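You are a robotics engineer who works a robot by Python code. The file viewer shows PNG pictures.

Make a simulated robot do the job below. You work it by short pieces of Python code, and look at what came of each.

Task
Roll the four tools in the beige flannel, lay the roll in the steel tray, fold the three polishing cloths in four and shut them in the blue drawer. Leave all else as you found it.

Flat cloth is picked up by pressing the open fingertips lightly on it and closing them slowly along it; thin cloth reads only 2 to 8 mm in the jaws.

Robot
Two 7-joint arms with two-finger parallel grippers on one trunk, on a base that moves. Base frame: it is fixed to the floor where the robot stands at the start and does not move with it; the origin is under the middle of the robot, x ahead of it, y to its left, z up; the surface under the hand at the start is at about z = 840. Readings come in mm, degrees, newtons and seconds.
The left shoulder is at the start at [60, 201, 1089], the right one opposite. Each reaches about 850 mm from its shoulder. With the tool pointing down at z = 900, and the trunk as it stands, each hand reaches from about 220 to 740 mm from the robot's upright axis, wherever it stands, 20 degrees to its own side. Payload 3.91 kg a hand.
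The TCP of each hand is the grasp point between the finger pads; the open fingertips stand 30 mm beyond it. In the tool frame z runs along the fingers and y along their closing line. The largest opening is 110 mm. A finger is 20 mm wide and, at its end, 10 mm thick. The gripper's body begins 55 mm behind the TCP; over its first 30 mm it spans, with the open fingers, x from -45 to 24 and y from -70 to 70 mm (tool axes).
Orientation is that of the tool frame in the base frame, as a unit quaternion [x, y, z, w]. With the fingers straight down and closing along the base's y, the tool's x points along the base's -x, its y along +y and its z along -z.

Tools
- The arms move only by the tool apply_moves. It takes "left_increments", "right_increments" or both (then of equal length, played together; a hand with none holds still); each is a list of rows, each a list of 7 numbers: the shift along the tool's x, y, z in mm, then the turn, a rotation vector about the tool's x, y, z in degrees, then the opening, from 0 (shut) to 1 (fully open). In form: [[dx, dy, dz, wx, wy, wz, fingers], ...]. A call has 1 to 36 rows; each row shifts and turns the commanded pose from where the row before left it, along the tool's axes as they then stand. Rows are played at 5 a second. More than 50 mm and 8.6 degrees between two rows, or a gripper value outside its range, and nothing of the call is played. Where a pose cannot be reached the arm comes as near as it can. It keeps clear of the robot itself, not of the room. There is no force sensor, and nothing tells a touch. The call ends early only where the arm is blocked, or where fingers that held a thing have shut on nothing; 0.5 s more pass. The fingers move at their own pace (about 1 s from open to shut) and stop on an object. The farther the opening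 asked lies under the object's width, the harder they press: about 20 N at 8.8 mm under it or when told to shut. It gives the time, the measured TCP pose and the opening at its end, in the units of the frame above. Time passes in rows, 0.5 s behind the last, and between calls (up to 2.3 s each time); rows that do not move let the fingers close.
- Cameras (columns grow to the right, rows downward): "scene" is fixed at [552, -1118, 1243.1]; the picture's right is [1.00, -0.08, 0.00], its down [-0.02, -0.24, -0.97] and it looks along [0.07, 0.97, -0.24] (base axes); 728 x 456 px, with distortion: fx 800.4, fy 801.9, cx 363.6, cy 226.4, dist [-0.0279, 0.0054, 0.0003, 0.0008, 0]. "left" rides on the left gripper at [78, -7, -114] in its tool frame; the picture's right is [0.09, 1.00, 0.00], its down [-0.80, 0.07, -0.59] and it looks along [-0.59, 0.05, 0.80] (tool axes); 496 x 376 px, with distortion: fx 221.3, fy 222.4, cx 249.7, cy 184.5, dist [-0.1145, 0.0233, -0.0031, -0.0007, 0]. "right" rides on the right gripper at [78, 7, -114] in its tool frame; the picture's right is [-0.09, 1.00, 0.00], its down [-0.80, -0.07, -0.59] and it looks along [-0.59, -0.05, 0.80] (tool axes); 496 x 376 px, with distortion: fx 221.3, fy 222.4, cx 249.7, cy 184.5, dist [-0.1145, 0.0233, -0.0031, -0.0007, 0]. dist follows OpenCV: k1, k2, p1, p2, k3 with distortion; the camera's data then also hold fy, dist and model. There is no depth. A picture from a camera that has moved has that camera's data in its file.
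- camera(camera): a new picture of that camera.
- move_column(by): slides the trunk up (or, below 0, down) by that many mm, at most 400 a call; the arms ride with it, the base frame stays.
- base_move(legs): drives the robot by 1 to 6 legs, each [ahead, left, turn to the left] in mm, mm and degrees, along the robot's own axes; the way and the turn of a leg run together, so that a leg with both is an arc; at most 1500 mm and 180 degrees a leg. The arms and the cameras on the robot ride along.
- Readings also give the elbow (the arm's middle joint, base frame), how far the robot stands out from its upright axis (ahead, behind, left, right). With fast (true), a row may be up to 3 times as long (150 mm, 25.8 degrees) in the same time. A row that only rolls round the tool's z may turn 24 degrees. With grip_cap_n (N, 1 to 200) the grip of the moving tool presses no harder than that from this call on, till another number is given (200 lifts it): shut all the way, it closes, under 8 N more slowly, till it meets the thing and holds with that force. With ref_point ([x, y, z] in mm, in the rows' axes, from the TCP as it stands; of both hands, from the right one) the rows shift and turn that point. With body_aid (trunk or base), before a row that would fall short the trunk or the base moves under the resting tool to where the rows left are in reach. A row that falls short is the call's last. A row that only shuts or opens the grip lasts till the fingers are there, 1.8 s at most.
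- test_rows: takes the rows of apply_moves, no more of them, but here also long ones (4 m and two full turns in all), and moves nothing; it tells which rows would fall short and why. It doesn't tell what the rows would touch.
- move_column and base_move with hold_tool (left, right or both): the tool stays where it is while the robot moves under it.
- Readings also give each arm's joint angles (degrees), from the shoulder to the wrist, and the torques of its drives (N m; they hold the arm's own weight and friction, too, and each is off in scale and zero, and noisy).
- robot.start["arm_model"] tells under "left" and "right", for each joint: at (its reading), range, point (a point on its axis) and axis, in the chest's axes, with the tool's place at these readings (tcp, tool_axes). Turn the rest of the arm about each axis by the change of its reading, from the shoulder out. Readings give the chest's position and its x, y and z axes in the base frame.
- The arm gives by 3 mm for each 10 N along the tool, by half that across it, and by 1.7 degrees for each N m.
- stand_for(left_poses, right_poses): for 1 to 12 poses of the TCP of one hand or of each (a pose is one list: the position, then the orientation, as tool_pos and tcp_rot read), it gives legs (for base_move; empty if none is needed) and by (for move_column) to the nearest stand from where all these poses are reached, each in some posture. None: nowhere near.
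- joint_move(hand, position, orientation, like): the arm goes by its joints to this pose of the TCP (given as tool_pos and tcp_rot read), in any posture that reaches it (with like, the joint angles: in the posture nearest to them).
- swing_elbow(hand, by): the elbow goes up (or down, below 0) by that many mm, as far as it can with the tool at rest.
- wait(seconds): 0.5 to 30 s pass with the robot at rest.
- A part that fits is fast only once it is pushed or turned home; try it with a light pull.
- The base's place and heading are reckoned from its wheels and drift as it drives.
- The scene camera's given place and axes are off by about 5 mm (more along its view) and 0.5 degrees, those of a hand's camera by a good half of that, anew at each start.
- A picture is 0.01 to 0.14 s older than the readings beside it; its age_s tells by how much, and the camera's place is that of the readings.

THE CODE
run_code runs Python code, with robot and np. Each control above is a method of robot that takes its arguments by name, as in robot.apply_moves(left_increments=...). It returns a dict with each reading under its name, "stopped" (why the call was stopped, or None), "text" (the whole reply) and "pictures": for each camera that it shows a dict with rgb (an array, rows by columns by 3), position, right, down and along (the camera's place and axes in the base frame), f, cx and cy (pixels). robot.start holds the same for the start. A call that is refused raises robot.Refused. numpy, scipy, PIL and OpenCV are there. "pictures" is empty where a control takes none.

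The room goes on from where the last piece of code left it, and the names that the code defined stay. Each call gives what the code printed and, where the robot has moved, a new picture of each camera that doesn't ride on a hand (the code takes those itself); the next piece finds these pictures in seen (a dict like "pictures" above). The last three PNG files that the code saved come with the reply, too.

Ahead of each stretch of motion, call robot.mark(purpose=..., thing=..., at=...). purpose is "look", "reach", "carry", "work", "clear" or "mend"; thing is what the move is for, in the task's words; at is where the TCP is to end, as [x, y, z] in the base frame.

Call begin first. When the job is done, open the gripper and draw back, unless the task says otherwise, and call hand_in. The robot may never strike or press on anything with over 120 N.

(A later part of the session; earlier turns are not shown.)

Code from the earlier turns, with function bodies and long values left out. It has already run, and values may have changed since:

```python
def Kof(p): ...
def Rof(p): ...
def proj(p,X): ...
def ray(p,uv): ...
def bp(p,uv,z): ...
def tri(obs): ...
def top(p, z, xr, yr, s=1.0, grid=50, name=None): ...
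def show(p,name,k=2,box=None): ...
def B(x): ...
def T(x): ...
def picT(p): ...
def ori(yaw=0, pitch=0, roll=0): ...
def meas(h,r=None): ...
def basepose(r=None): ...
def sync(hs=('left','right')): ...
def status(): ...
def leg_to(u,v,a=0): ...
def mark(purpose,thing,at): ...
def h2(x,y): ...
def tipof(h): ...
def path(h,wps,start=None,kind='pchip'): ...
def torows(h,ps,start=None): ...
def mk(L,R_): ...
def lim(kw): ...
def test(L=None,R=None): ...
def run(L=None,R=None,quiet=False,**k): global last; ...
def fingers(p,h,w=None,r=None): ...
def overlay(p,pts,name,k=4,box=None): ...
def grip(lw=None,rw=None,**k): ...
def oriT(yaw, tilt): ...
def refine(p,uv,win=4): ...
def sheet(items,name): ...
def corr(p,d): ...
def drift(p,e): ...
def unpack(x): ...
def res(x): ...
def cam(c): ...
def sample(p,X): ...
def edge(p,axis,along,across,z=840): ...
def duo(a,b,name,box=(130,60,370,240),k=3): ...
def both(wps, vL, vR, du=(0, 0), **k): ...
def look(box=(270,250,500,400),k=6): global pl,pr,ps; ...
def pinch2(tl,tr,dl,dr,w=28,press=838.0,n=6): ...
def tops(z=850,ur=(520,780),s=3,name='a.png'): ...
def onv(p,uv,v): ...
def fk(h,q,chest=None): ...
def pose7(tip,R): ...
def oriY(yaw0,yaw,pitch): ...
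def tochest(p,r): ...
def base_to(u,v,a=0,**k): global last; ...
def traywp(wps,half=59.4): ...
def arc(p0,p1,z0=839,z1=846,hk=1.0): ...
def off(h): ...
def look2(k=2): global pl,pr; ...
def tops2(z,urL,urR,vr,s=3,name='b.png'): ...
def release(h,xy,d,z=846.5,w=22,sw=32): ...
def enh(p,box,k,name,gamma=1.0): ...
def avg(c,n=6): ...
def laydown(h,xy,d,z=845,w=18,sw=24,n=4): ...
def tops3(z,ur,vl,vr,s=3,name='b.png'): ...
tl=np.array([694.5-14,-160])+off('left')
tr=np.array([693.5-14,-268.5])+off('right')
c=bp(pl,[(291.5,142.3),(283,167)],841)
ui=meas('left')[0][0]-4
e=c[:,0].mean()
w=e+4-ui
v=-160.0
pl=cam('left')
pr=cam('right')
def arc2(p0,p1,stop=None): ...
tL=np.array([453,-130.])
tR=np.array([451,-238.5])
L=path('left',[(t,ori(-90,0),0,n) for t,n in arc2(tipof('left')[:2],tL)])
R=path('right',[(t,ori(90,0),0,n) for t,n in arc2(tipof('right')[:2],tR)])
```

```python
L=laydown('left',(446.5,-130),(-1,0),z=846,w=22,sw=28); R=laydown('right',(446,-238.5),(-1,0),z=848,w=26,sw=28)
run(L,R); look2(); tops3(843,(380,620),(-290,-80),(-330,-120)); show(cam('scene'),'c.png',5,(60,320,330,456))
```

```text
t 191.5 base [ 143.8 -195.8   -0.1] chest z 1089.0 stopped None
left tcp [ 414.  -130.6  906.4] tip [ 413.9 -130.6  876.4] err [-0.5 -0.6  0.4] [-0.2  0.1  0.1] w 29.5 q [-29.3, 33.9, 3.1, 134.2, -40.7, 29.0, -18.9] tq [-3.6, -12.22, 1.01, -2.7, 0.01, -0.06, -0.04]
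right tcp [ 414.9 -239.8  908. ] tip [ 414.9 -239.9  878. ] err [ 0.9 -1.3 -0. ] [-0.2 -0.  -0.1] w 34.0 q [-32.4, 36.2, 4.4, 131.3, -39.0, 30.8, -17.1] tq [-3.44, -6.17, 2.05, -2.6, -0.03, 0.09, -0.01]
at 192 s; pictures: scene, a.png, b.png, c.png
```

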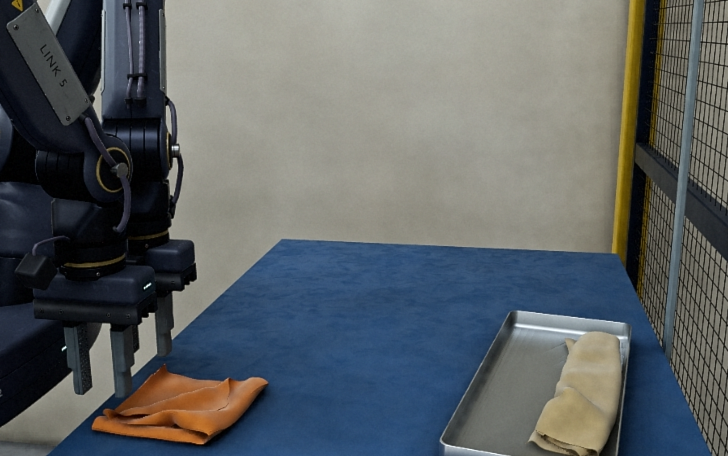

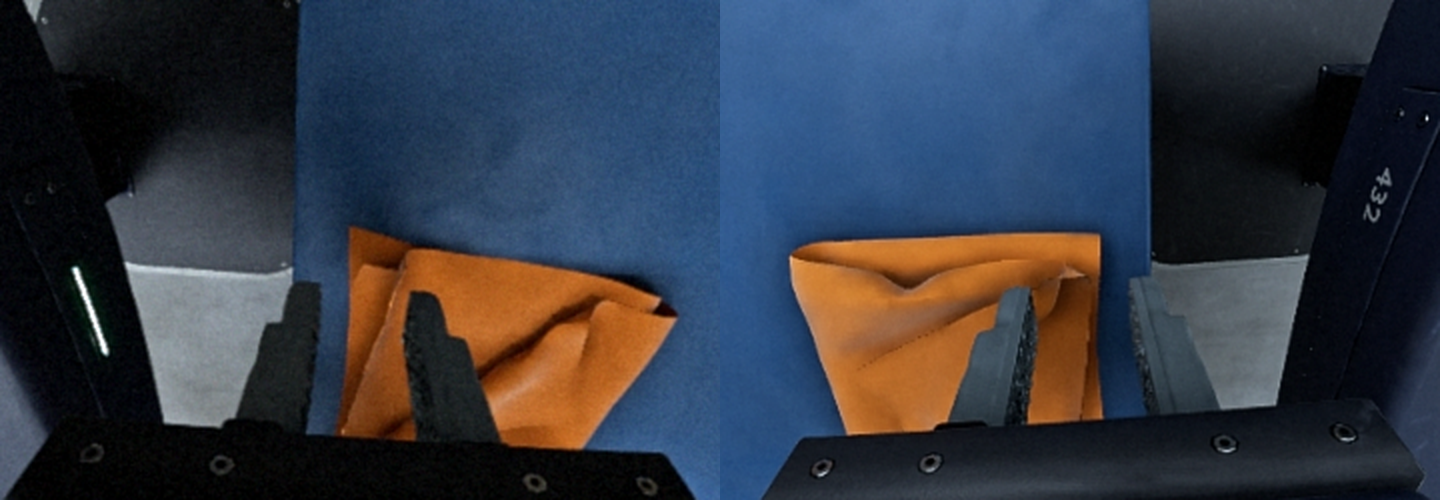

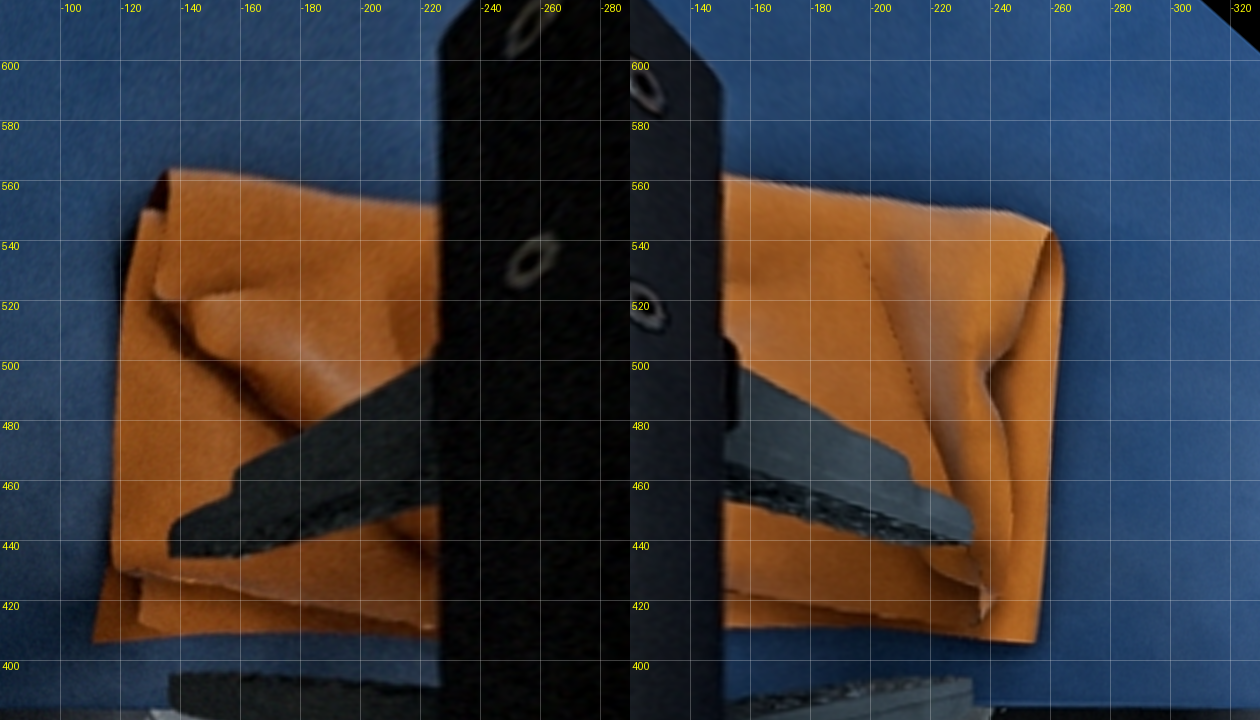

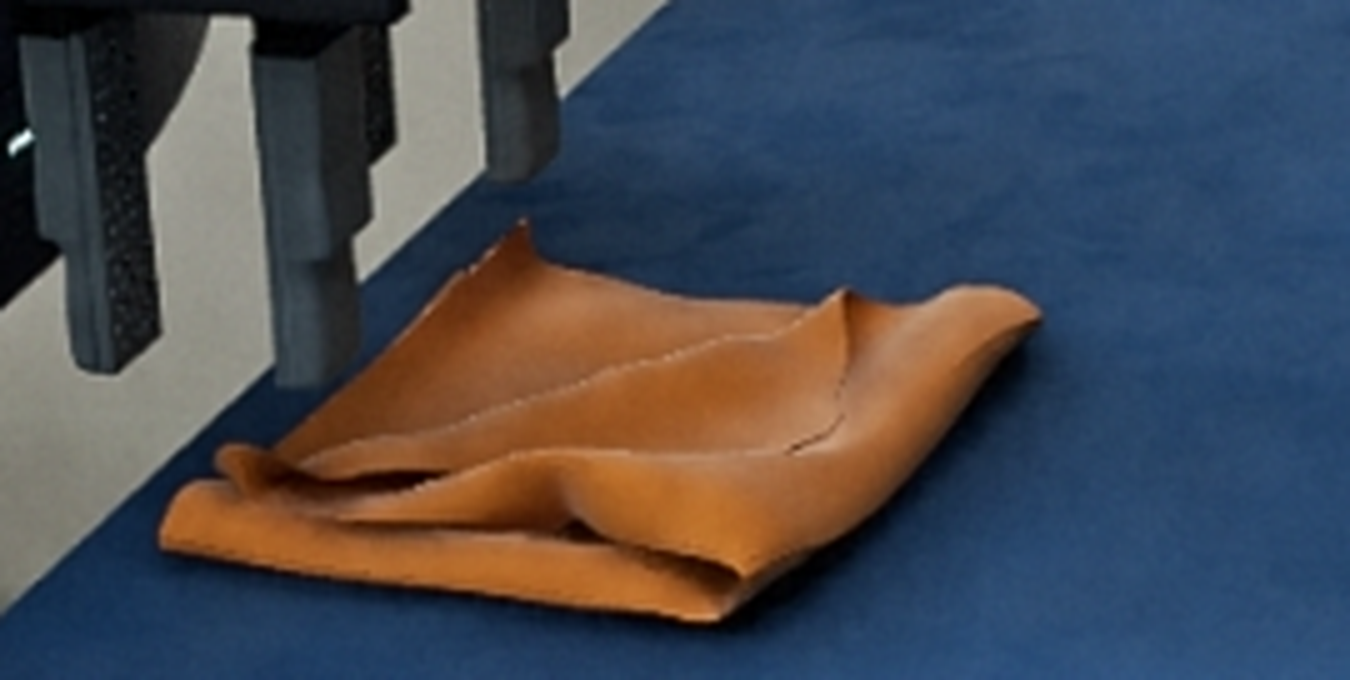

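```python
L=path('left',[((440,-136,892),ori(-100),30,2),((490,-165,896),ori(-122),30,3),((522,-186,888),ori(-135),30,3)])
R=path('right',[((435,-275,900),ori(84),34,2),((470,-350,925),ori(66),34,3),((480,-385,930),ori(50),34,3)])
r=test(L,R)
mark('mend','orange polishing cloth',[522,-186,918])
run(L,R); pl=avg('left',4); pr=avg('right',4); ps=avg('scene',4)
enh(pl,(120,40,400,230),5,'a.png',1.3); top(pl,851,(390,600),(-290,-90),4,grid=20,name='b.png'); enh(ps,(80,350,280,456),7,'c.png')
```

```text
{'left_increments': (np.float64(21.2), np.float64(7.3), 8), 'right_increments': (np.float64(32.3), np.float64(6.0), 8)}
every row is in reach
t 193.9 base [ 143.7 -195.8   -0.1] chest z 1089.0 stopped None
left tcp [ 521.4 -186.4  918.4] tip [ 521.2 -186.4  888.4] err [-0.6 -0.4  0.4] [-0.   0.3  0.3] w 29.5 q [-16.7, 44.9, 17.8, 109.5, -42.4, 46.9, -68.9] tq [-5.08, -19.4, 2.03, -3.7, -0.02, -0.05, -0.04]
right tcp [ 481.3 -385.7  960.3] tip [ 481.2 -385.8  930.3] err [ 1.3 -0.7  0.3] [-0.2  0.  -0.3] w 34.0 q [-12.1, 18.0, -4.7, 126.6, -28.6, 41.9, -19.9] tq [-3.19, -4.94, 2.2, -3.8, -0.04, 0.13, -0.06]
at 194 s; pictures: scene, a.png, b.png, c.png
```

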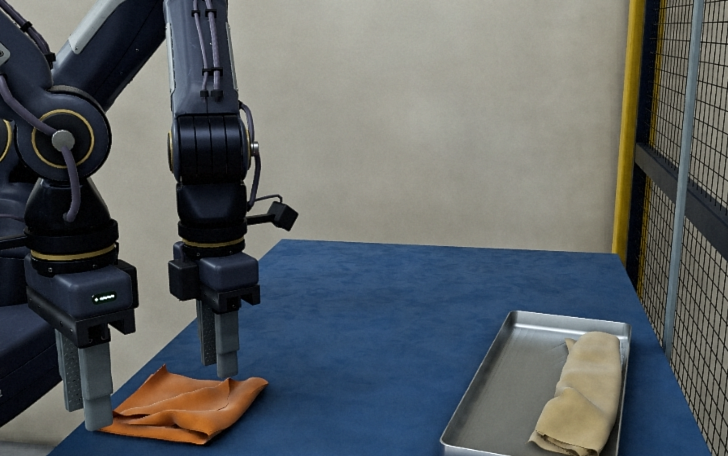

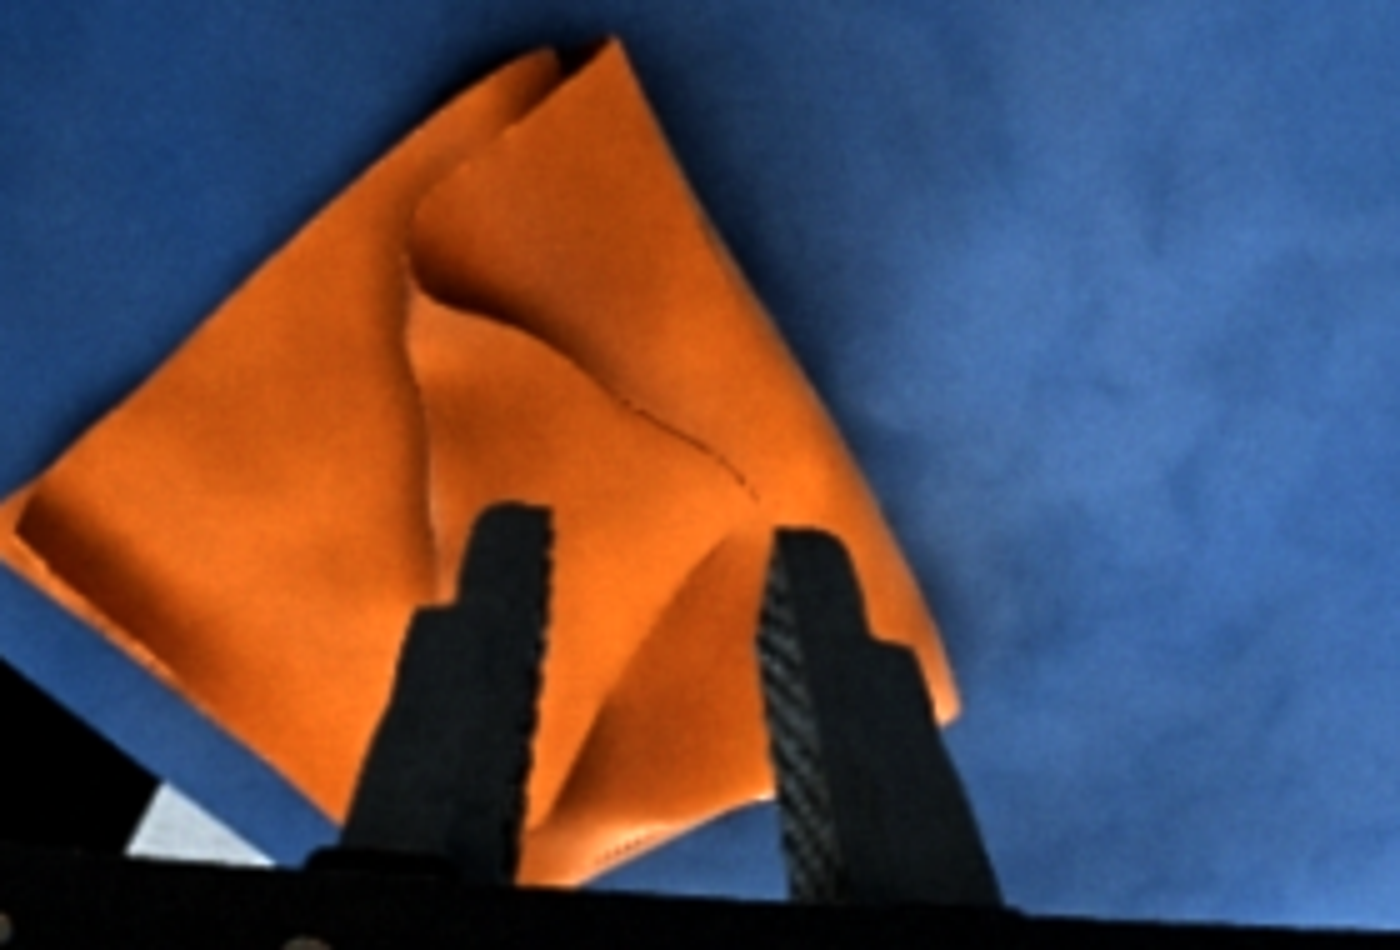

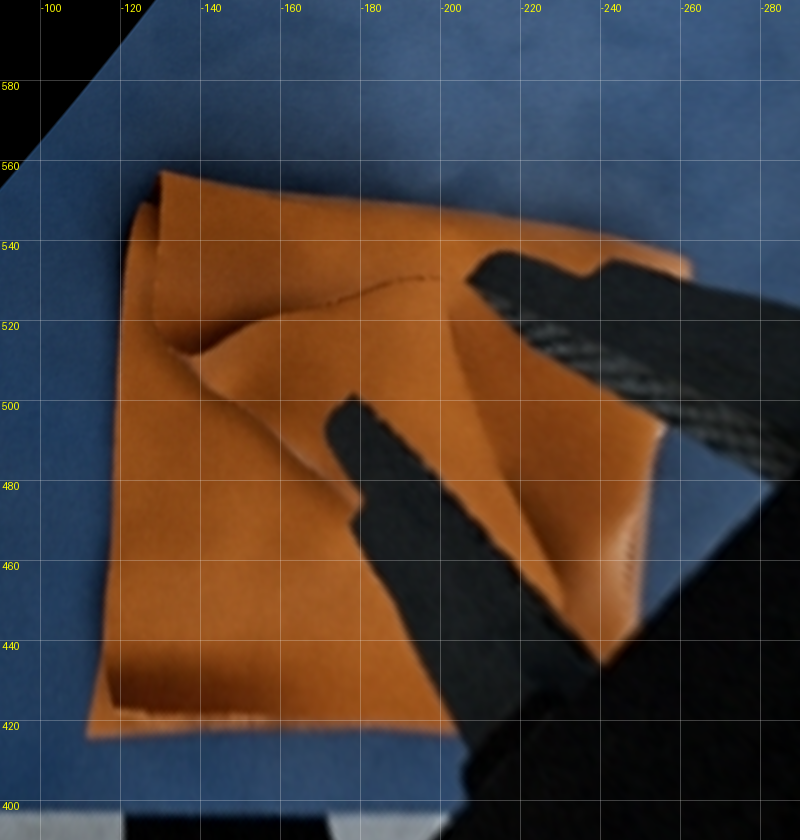

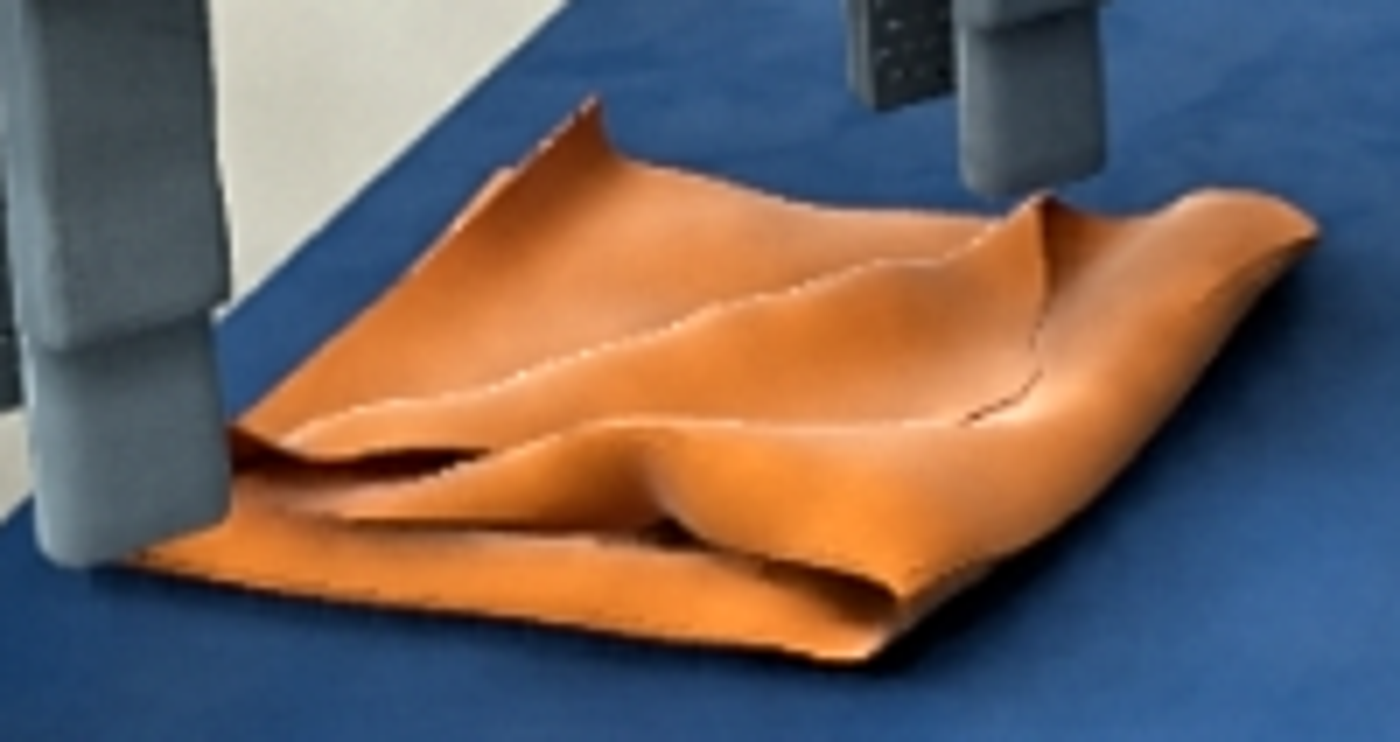

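```python
def z2(pt,k,o): return (pt[0]/k+o[0]-.5,pt[1]/k+o[1]-.5)
def curve_tri(pa,A,pb,Bc):
    Bc=np.array(Bc); t=np.linspace(0,len(Bc)-1,200); Bi=np.stack([np.interp(t,np.arange(len(Bc)),Bc[:,i]) for i in range(2)],1)
    for a in A:
        best=min((tri([(pa,a),(pb,b)]) for b in Bi),key=lambda x:np.abs(x[1][0]).sum()+np.abs(x[1][1]).sum()); print(np.round(a,1),best)
A=[z2(p,5,(120,40)) for p in [(412,285),(440,303),(500,322),(560,352),(625,402),(700,447),(758,497)]]
Bc=[z2(p,7,(80,350)) for p in [(1043,200),(1047,260),(1045,320),(1040,372),(1005,402),(965,423)]]
for i in (0,-1): print(tri([(pl,A[i]),(ps,Bc[i])]))
curve_tri(pl,A,ps,Bc)
print(tri([(pl,z2((617,37),5,(120,40))),(ps,z2((1318,232),7,(80,350)))]))
print(tri([(pl,z2((17,535),5,(120,40))),(ps,z2((595,95),7,(80,350)))]))
```

```text
(array([ 511.7, -135.8,  852.9]), [array([ 0.3, -0.5]), array([-0.4, -0.1])])
(array([ 526.4, -202.5,  846.4]), [array([-2.4,  3.3]), array([3.3, 0.8])])
[201.9  96.5] (array([ 498.3, -138.6,  813.3]), [array([ 0., -0.]), array([-0., -0.])])
[207.5 100.1] (array([ 501. , -144.2,  816.5]), [array([-0.,  0.]), array([0., 0.])])
[219.5 103.9] (array([ 517.3, -149.1,  851.3]), [array([-0.,  0.]), array([0., 0.])])
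[231.5 109.9] (array([ 520.7, -159.2,  848.9]), [array([-0.,  0.]), array([0., 0.])])
[244.5 119.9] (array([ 525. , -170.7,  855.2]), [array([-0.,  0.]), array([0., 0.])])
[259.5 128.9] (array([ 529.5, -184.6,  854.5]), [array([-0.,  0.]), array([0., 0.])])
[271.1 138.9] (array([ 533.5, -194.2,  863.1]), [array([-0.,  0.]), array([0., 0.])])
(array([ 557.3, -130.4,  848.2]), [array([-0. ,  0.1]), array([0.1, 0. ])])
(array([ 427.6, -119.1,  857.3]), [array([-0.4,  0.5]), array([0.4, 0.3])])
at 194 s; pictures: none, as the robot has not moved
```

```python
K=np.array([531,-199.]); b=np.array([-0.87,0.49]); c=K+26*b+off('left')
L=path('left',[((*c,858),ori(-120),24,3),((*c,842),None,24,3),(None,None,None,1)])
L+=path('left',[((*(c+10*b),842.3),None,0,8),(None,None,0,3)],start=L[-1],kind='lin')
run(L,None)
pl=avg('left',3); ps=avg('scene',3)
enh(pl,(120,40,400,230),5,'a.png',1.0); enh(ps,(80,350,280,456),7,'c.png')
```

```text
t 197.6 base [ 143.8 -195.8   -0.1] chest z 1089.0 stopped None
left tcp [ 499.7 -181.2  873.1] tip [ 499.7 -181.   843.1] err [-0.6 -0.2  0.8] [ 0.2 -0.1  0.3] w 1.5 q [-21.7, 48.9, 9.6, 114.4, -45.3, 36.3, -49.4] tq [-4.82, -16.09, 1.41, -2.47, 0.02, -0.02, -0.06]
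right tcp [ 481.  -385.3  960.5] tip [ 481.  -385.4  930.5] err [ 1.  -0.3  0.5] [-0.2  0.  -0.3] w 34.0 q [-12.2, 18.0, -4.7, 126.6, -28.6, 41.9, -19.8] tq [-3.07, -4.89, 2.09, -4.03, -0.02, 0.1, -0.04]
at 198 s; pictures: scene, a.png, c.png
```

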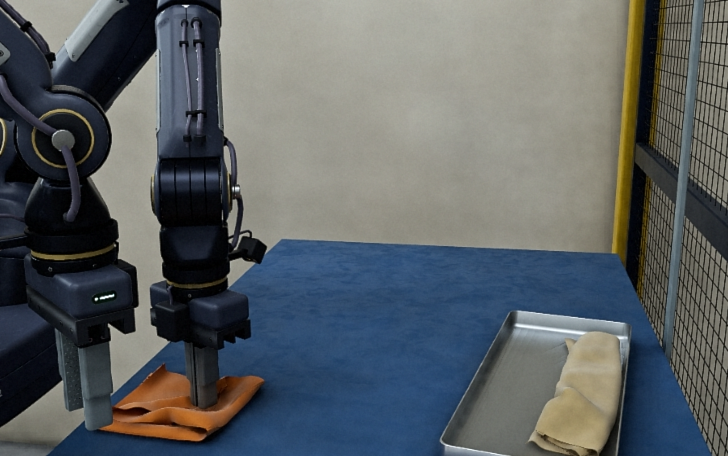

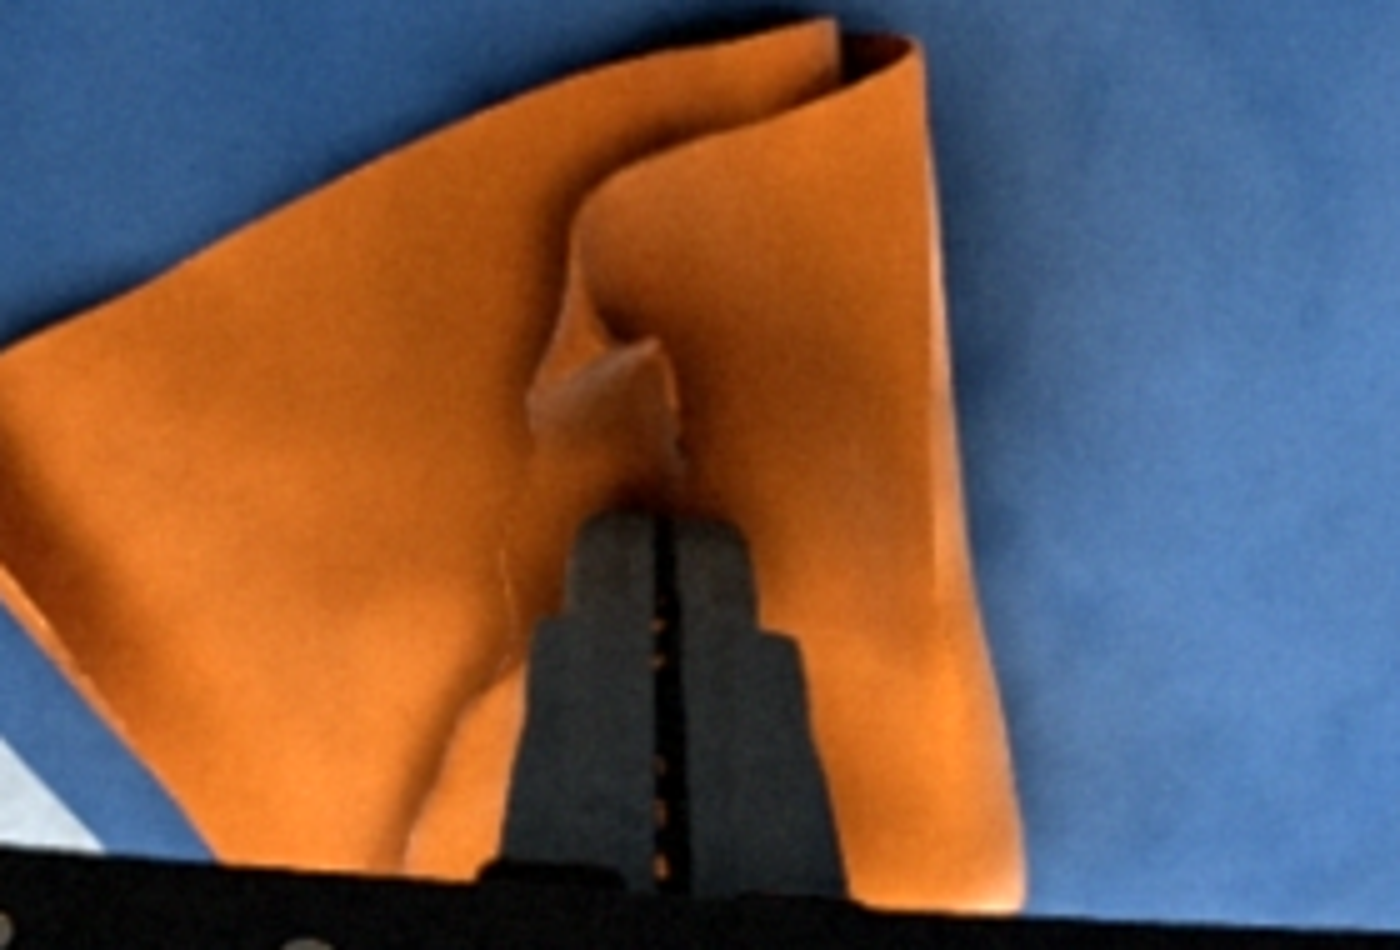

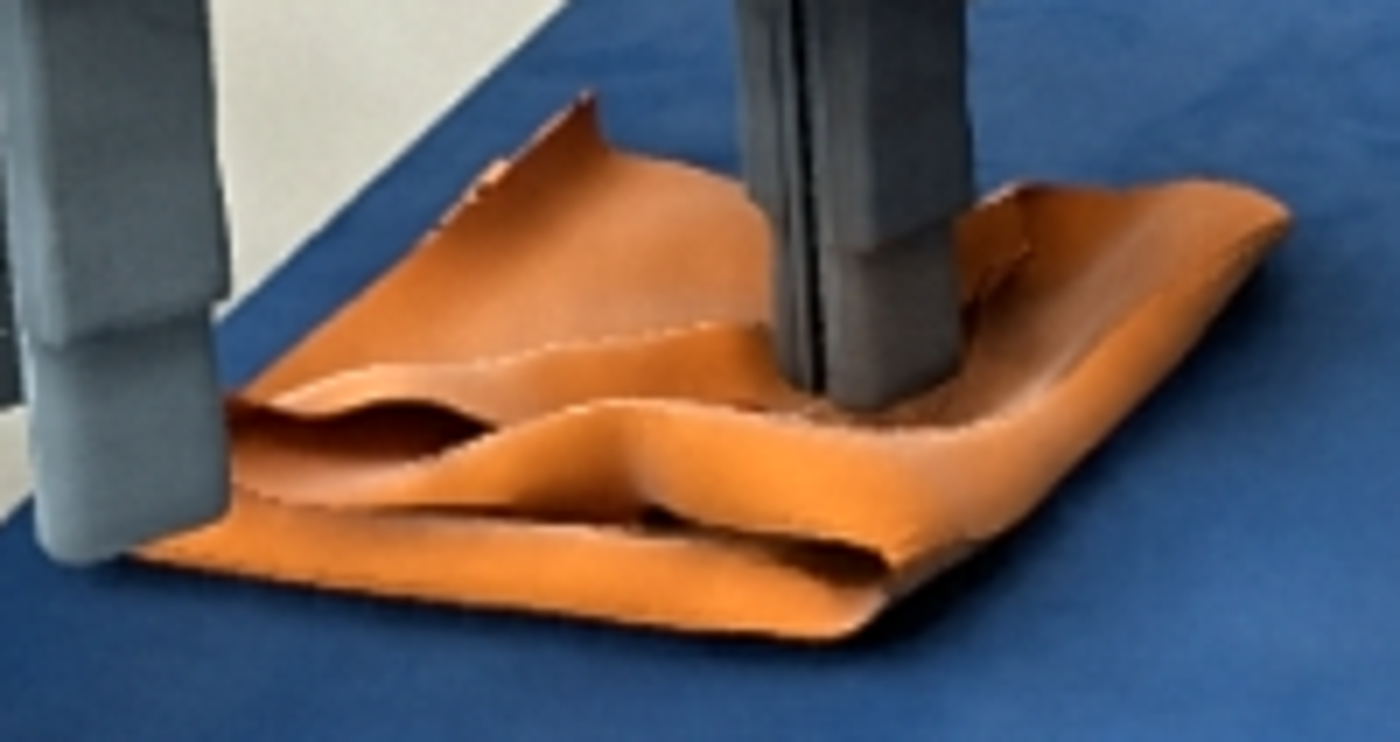

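```python
L=path('left',[((493,-177,860),None,0,2),((476,-166,873),None,0,3),((458,-154,868),ori(-123),0,3)])
run(L,None)
pl=avg('left',3); ps=avg('scene',3)
enh(pl,(120,40,400,230),5,'a.png',1.0); enh(ps,(80,335,280,456),7,'c.png');top(pl,845,(380,600),(-290,-80),4,grid=20,name='b.png')
```

```text
t 200.1 base [ 143.8 -195.8   -0.1] chest z 1089.0 stopped None
left tcp [ 457.2 -153.7  897.4] tip [ 457.1 -153.7  867.4] err [-0.8  0.3 -0.6] [-0.1  0.1  0. ] w 1.5 q [-21.2, 40.4, 11.1, 124.7, -45.7, 35.1, -50.1] tq [-4.37, -16.52, 1.89, -2.66, -0.04, -0.11, -0.1]
right tcp [ 481.  -385.3  960.5] tip [ 481.  -385.4  930.5] err [ 1.  -0.3  0.5] [-0.2  0.  -0.3] w 34.0 q [-12.2, 18.0, -4.7, 126.6, -28.6, 41.9, -19.8] tq [-3.03, -5.17, 2.11, -3.91, -0.02, 0.11, -0.03]
at 202 s; pictures: scene, a.png, c.png, b.png
```

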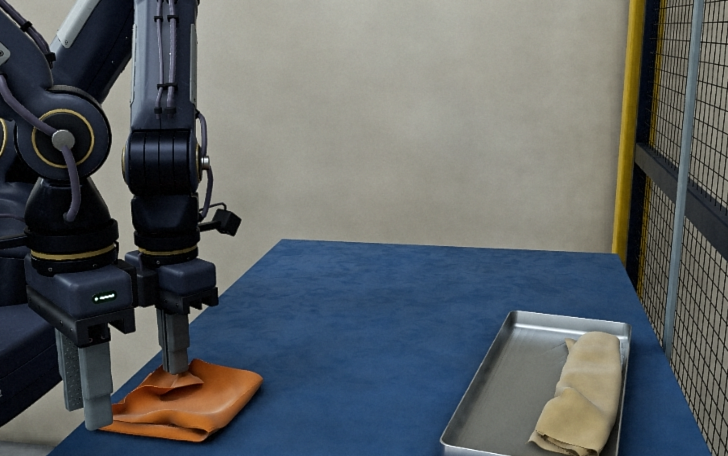

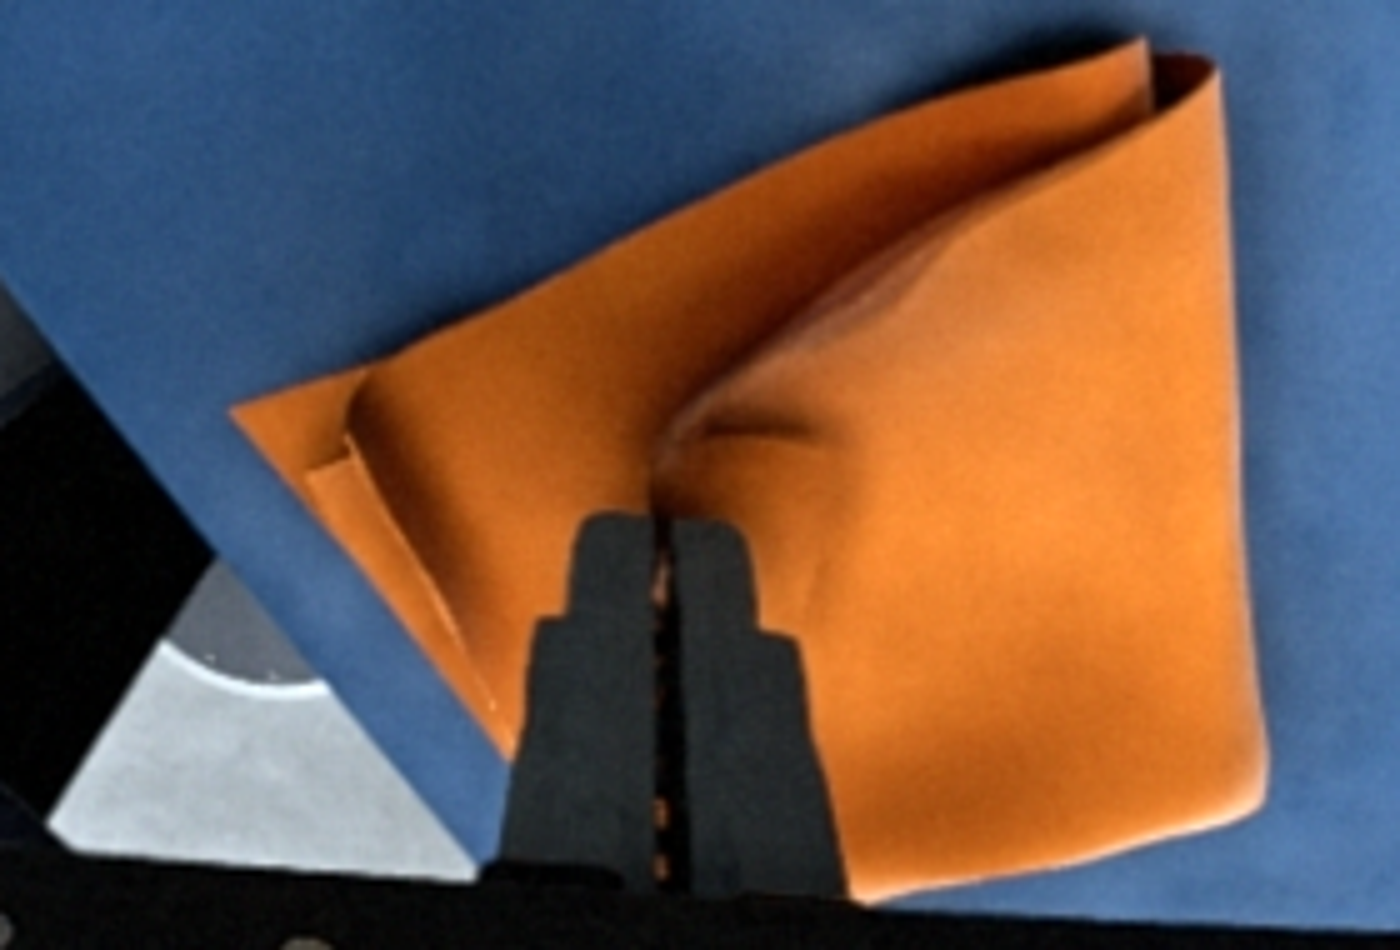

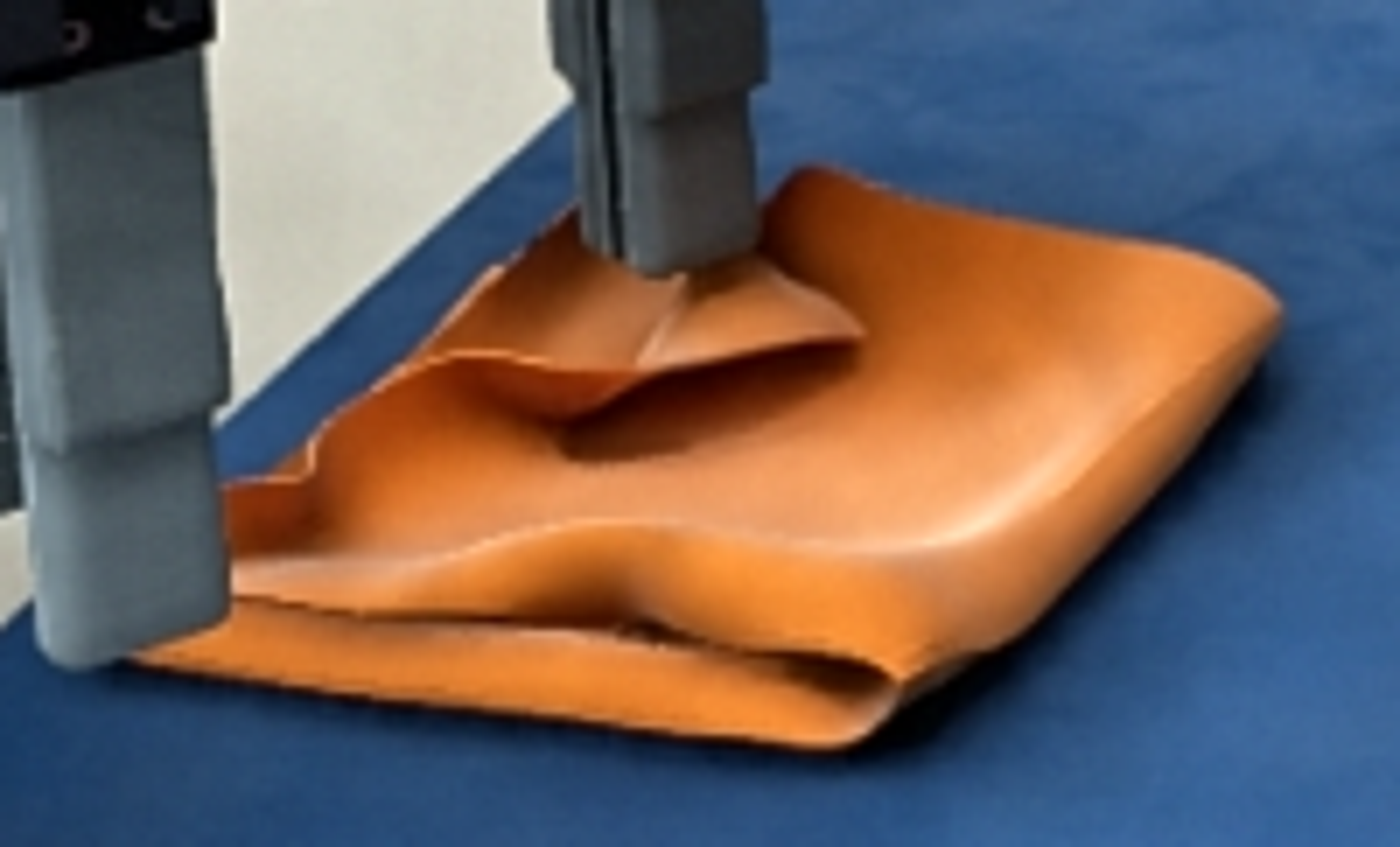

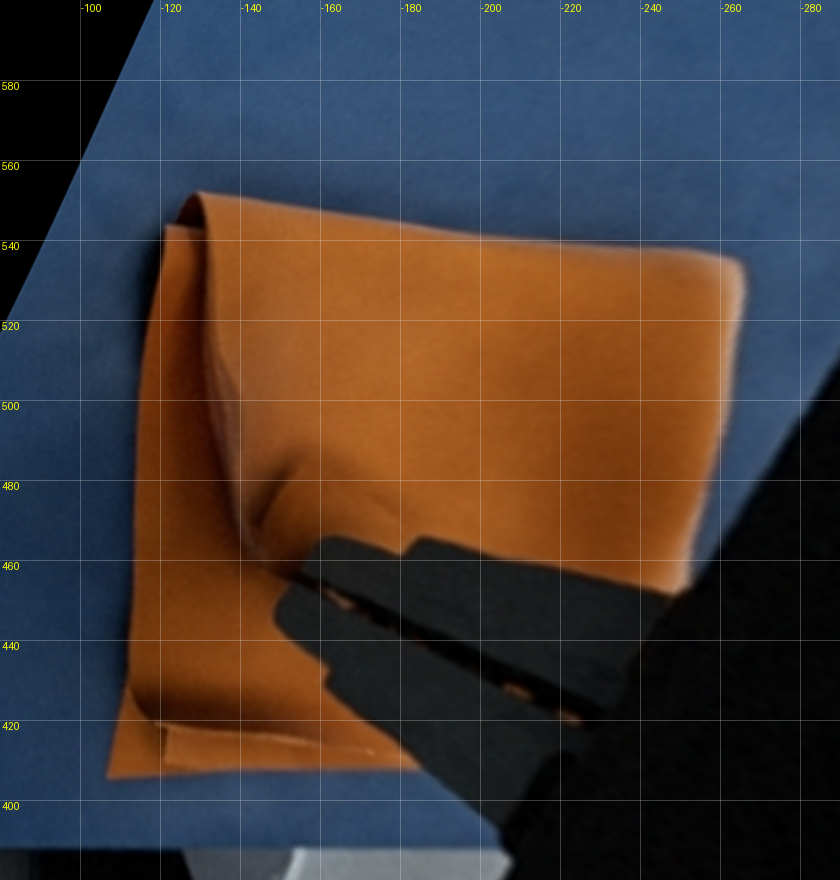

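```python
L=path('left',[((447,-145,859),None,0,2),((440,-139,852),None,0,2),((440,-139,853),None,24,3),((446,-145,880),None,30,3)])
run(L,None)
pl=avg('left',3); ps=avg('scene',3)
enh(pl,(120,40,400,230),5,'a.png',1.0); enh(ps,(80,335,280,456),7,'c.png');top(pl,845,(380,600),(-290,-80),4,grid=20,name='b.png')
```

```text
t 205.3 base [ 143.8 -195.8   -0.1] chest z 1089.0 stopped None
left tcp [ 444.2 -145.2  909.9] tip [ 444.2 -145.2  879.9] err [-1.8 -0.2 -0.1] [0. 0. 0.] w 28.2 q [-21.0, 36.8, 12.1, 127.6, -44.5, 35.8, -50.4] tq [-3.54, -14.66, 1.64, -3.24, 0.04, 0.1, -0.11]
right tcp [ 480.9 -385.1  960.6] tip [ 480.9 -385.2  930.6] err [ 0.9 -0.1  0.6] [-0.2  0.  -0.3] w 34.0 q [-12.2, 18.0, -4.7, 126.6, -28.6, 41.9, -19.8] tq [-3.11, -5.18, 2.04, -3.94, -0.03, 0.17, -0.01]
at 205 s; pictures: scene, a.png, c.png, b.png
```

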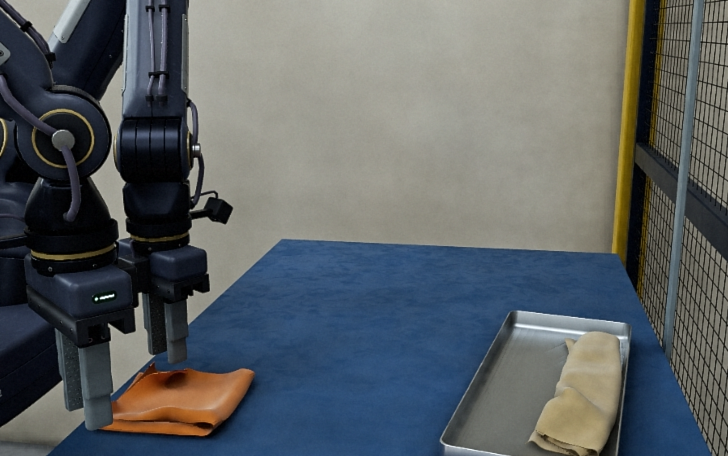

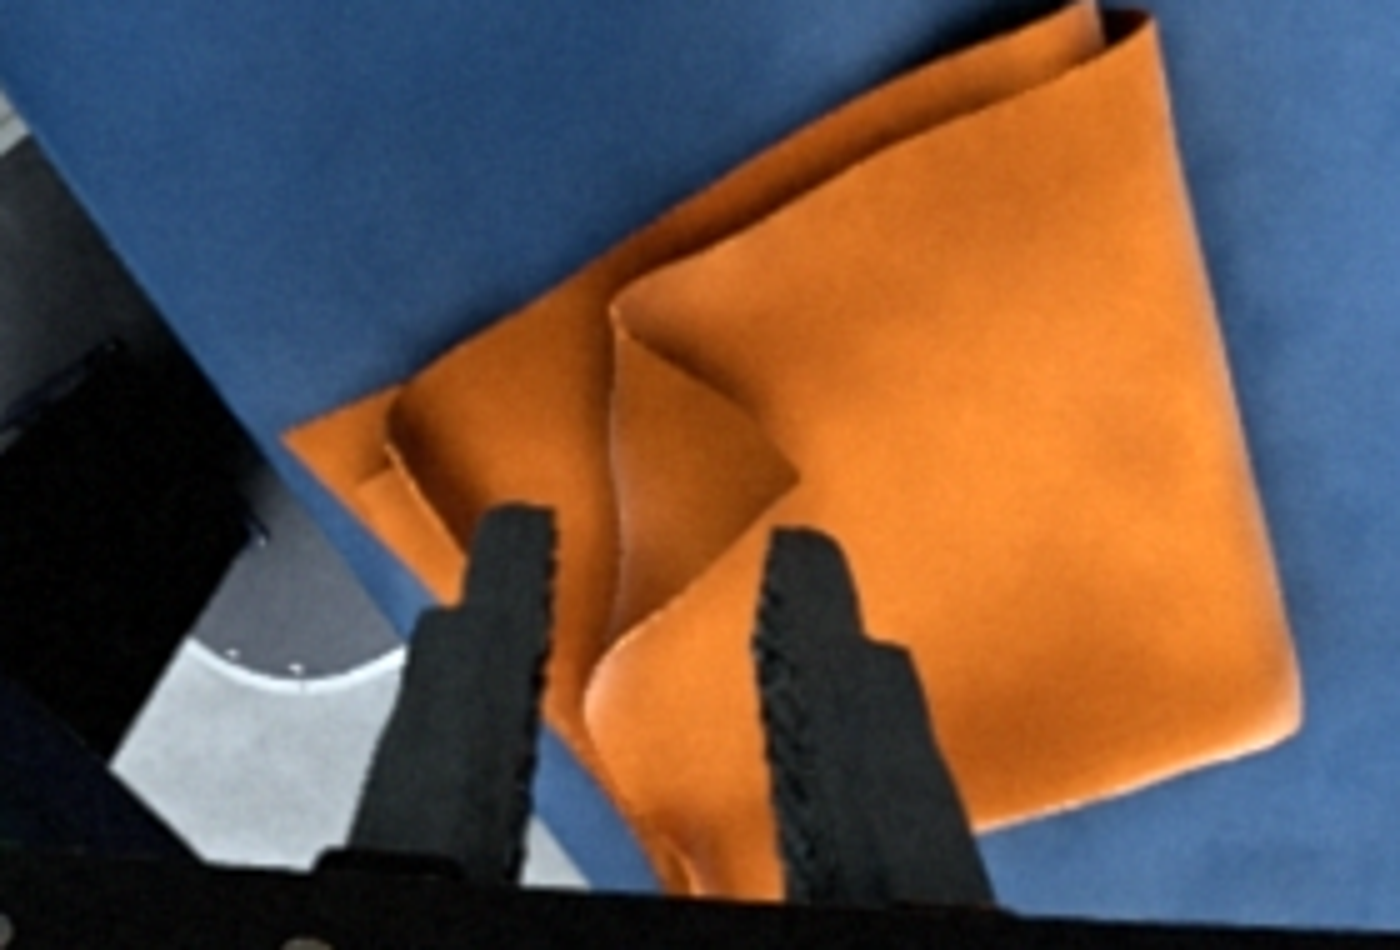

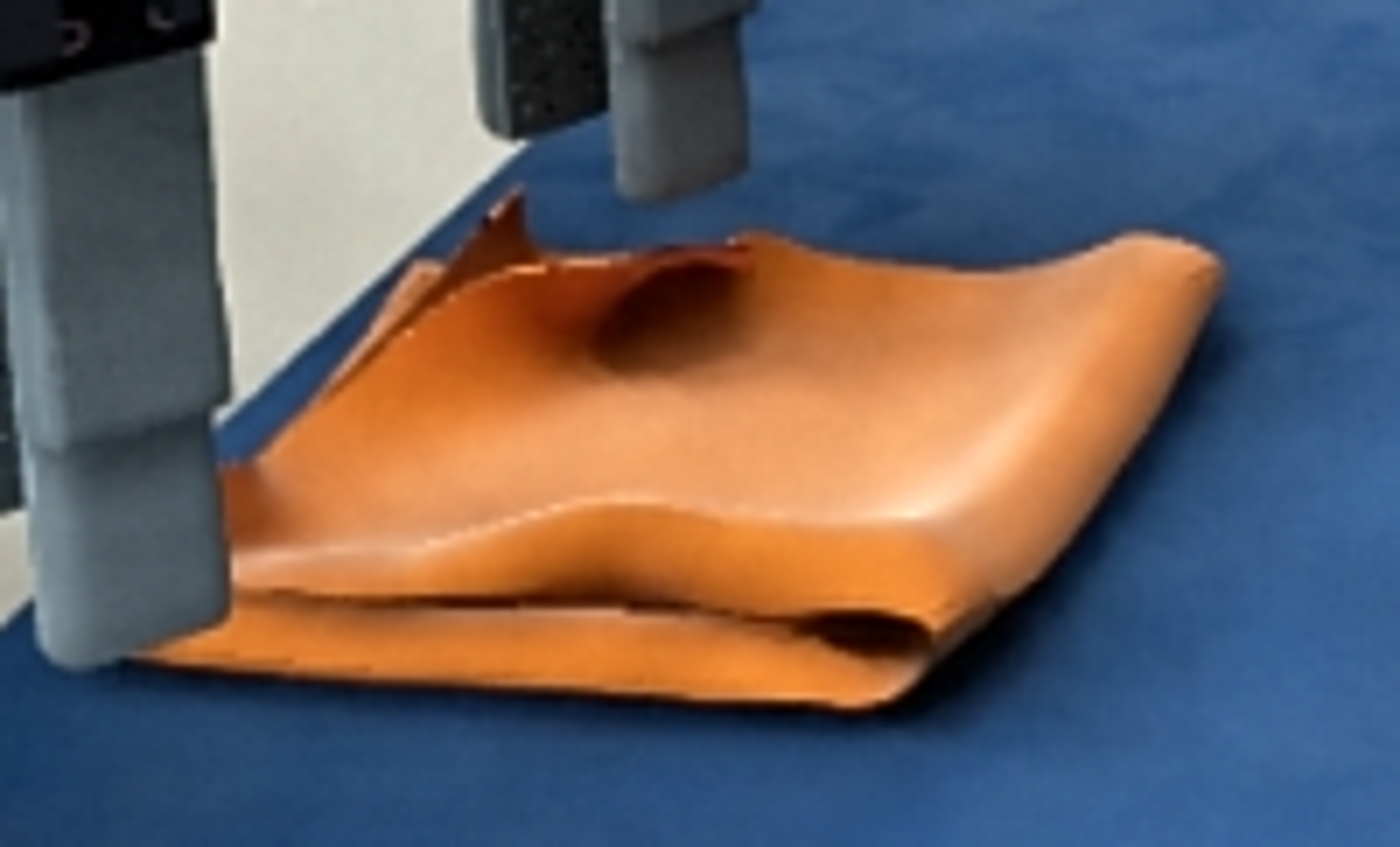

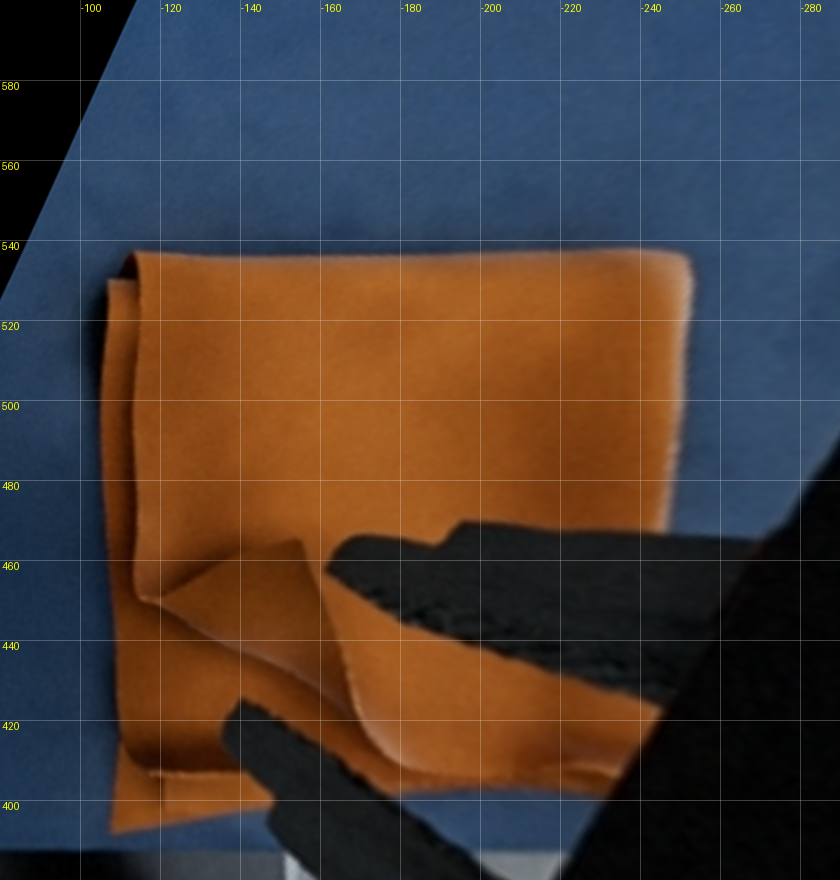

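```python
print(tri([(pl,z2((799,476),5,(120,40))),(ps,z2((752,250),7,(80,335)))]))
b=np.array([-0.85,0.53]); c0=np.array([484,-158.5])+np.array([1,0]); Rw=oriY(-32,-90,-4)
L=path('left',[((*(c0+3*b),880),Rw,5,3),((*(c0+2.5*b),855),Rw,5,2),((*(c0+2.5*b),842.5),Rw,5,2),(None,None,5,1)])
L+=path('left',[((*(c0+43*b),842.5+40.5*np.sin(np.radians(4))),Rw,86,10),(None,None,86,2)],start=L[-1],kind='lin')
L+=path('left',[((*(c0+43*b),885),ori(-115),86,3)],start=L[-1],kind='lin')
r=test(L,None)
run(L,None)
pl=avg('left',3); ps=avg('scene',3)
enh(ps,(80,335,280,456),7,'c.png');top(pl,845,(370,600),(-290,-70),4,grid=20,name='b.png')
```

```text
(array([ 466.5, -145.8,  863.4]), [array([-0.1,  0.1]), array([0.1, 0. ])])
{'left_increments': (np.float64(19.5), np.float64(2.7), 23)}
every row is in reach
t 210.5 base [ 143.7 -195.8   -0.1] chest z 1089.0 stopped None
left tcp [ 447.1 -135.9  914.6] tip [ 447.  -135.9  884.6] err [-1.4 -0.2 -0.4] [-0.1  0.2  0. ] w 85.8 q [-20.7, 35.0, 10.5, 127.9, -42.0, 35.9, -46.6] tq [-3.48, -14.22, 1.12, -2.88, -0.09, -0.09, -0.03]
right tcp [ 481.1 -385.1  960.5] tip [ 481.1 -385.1  930.5] err [ 1.1 -0.1  0.5] [-0.2  0.  -0.3] w 34.0 q [-12.2, 18.0, -4.7, 126.6, -28.5, 41.9, -19.9] tq [-3.07, -5.03, 2.08, -4.21, -0.05, 0.14, -0.02]
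at 210 s; pictures: scene, c.png, b.png
```

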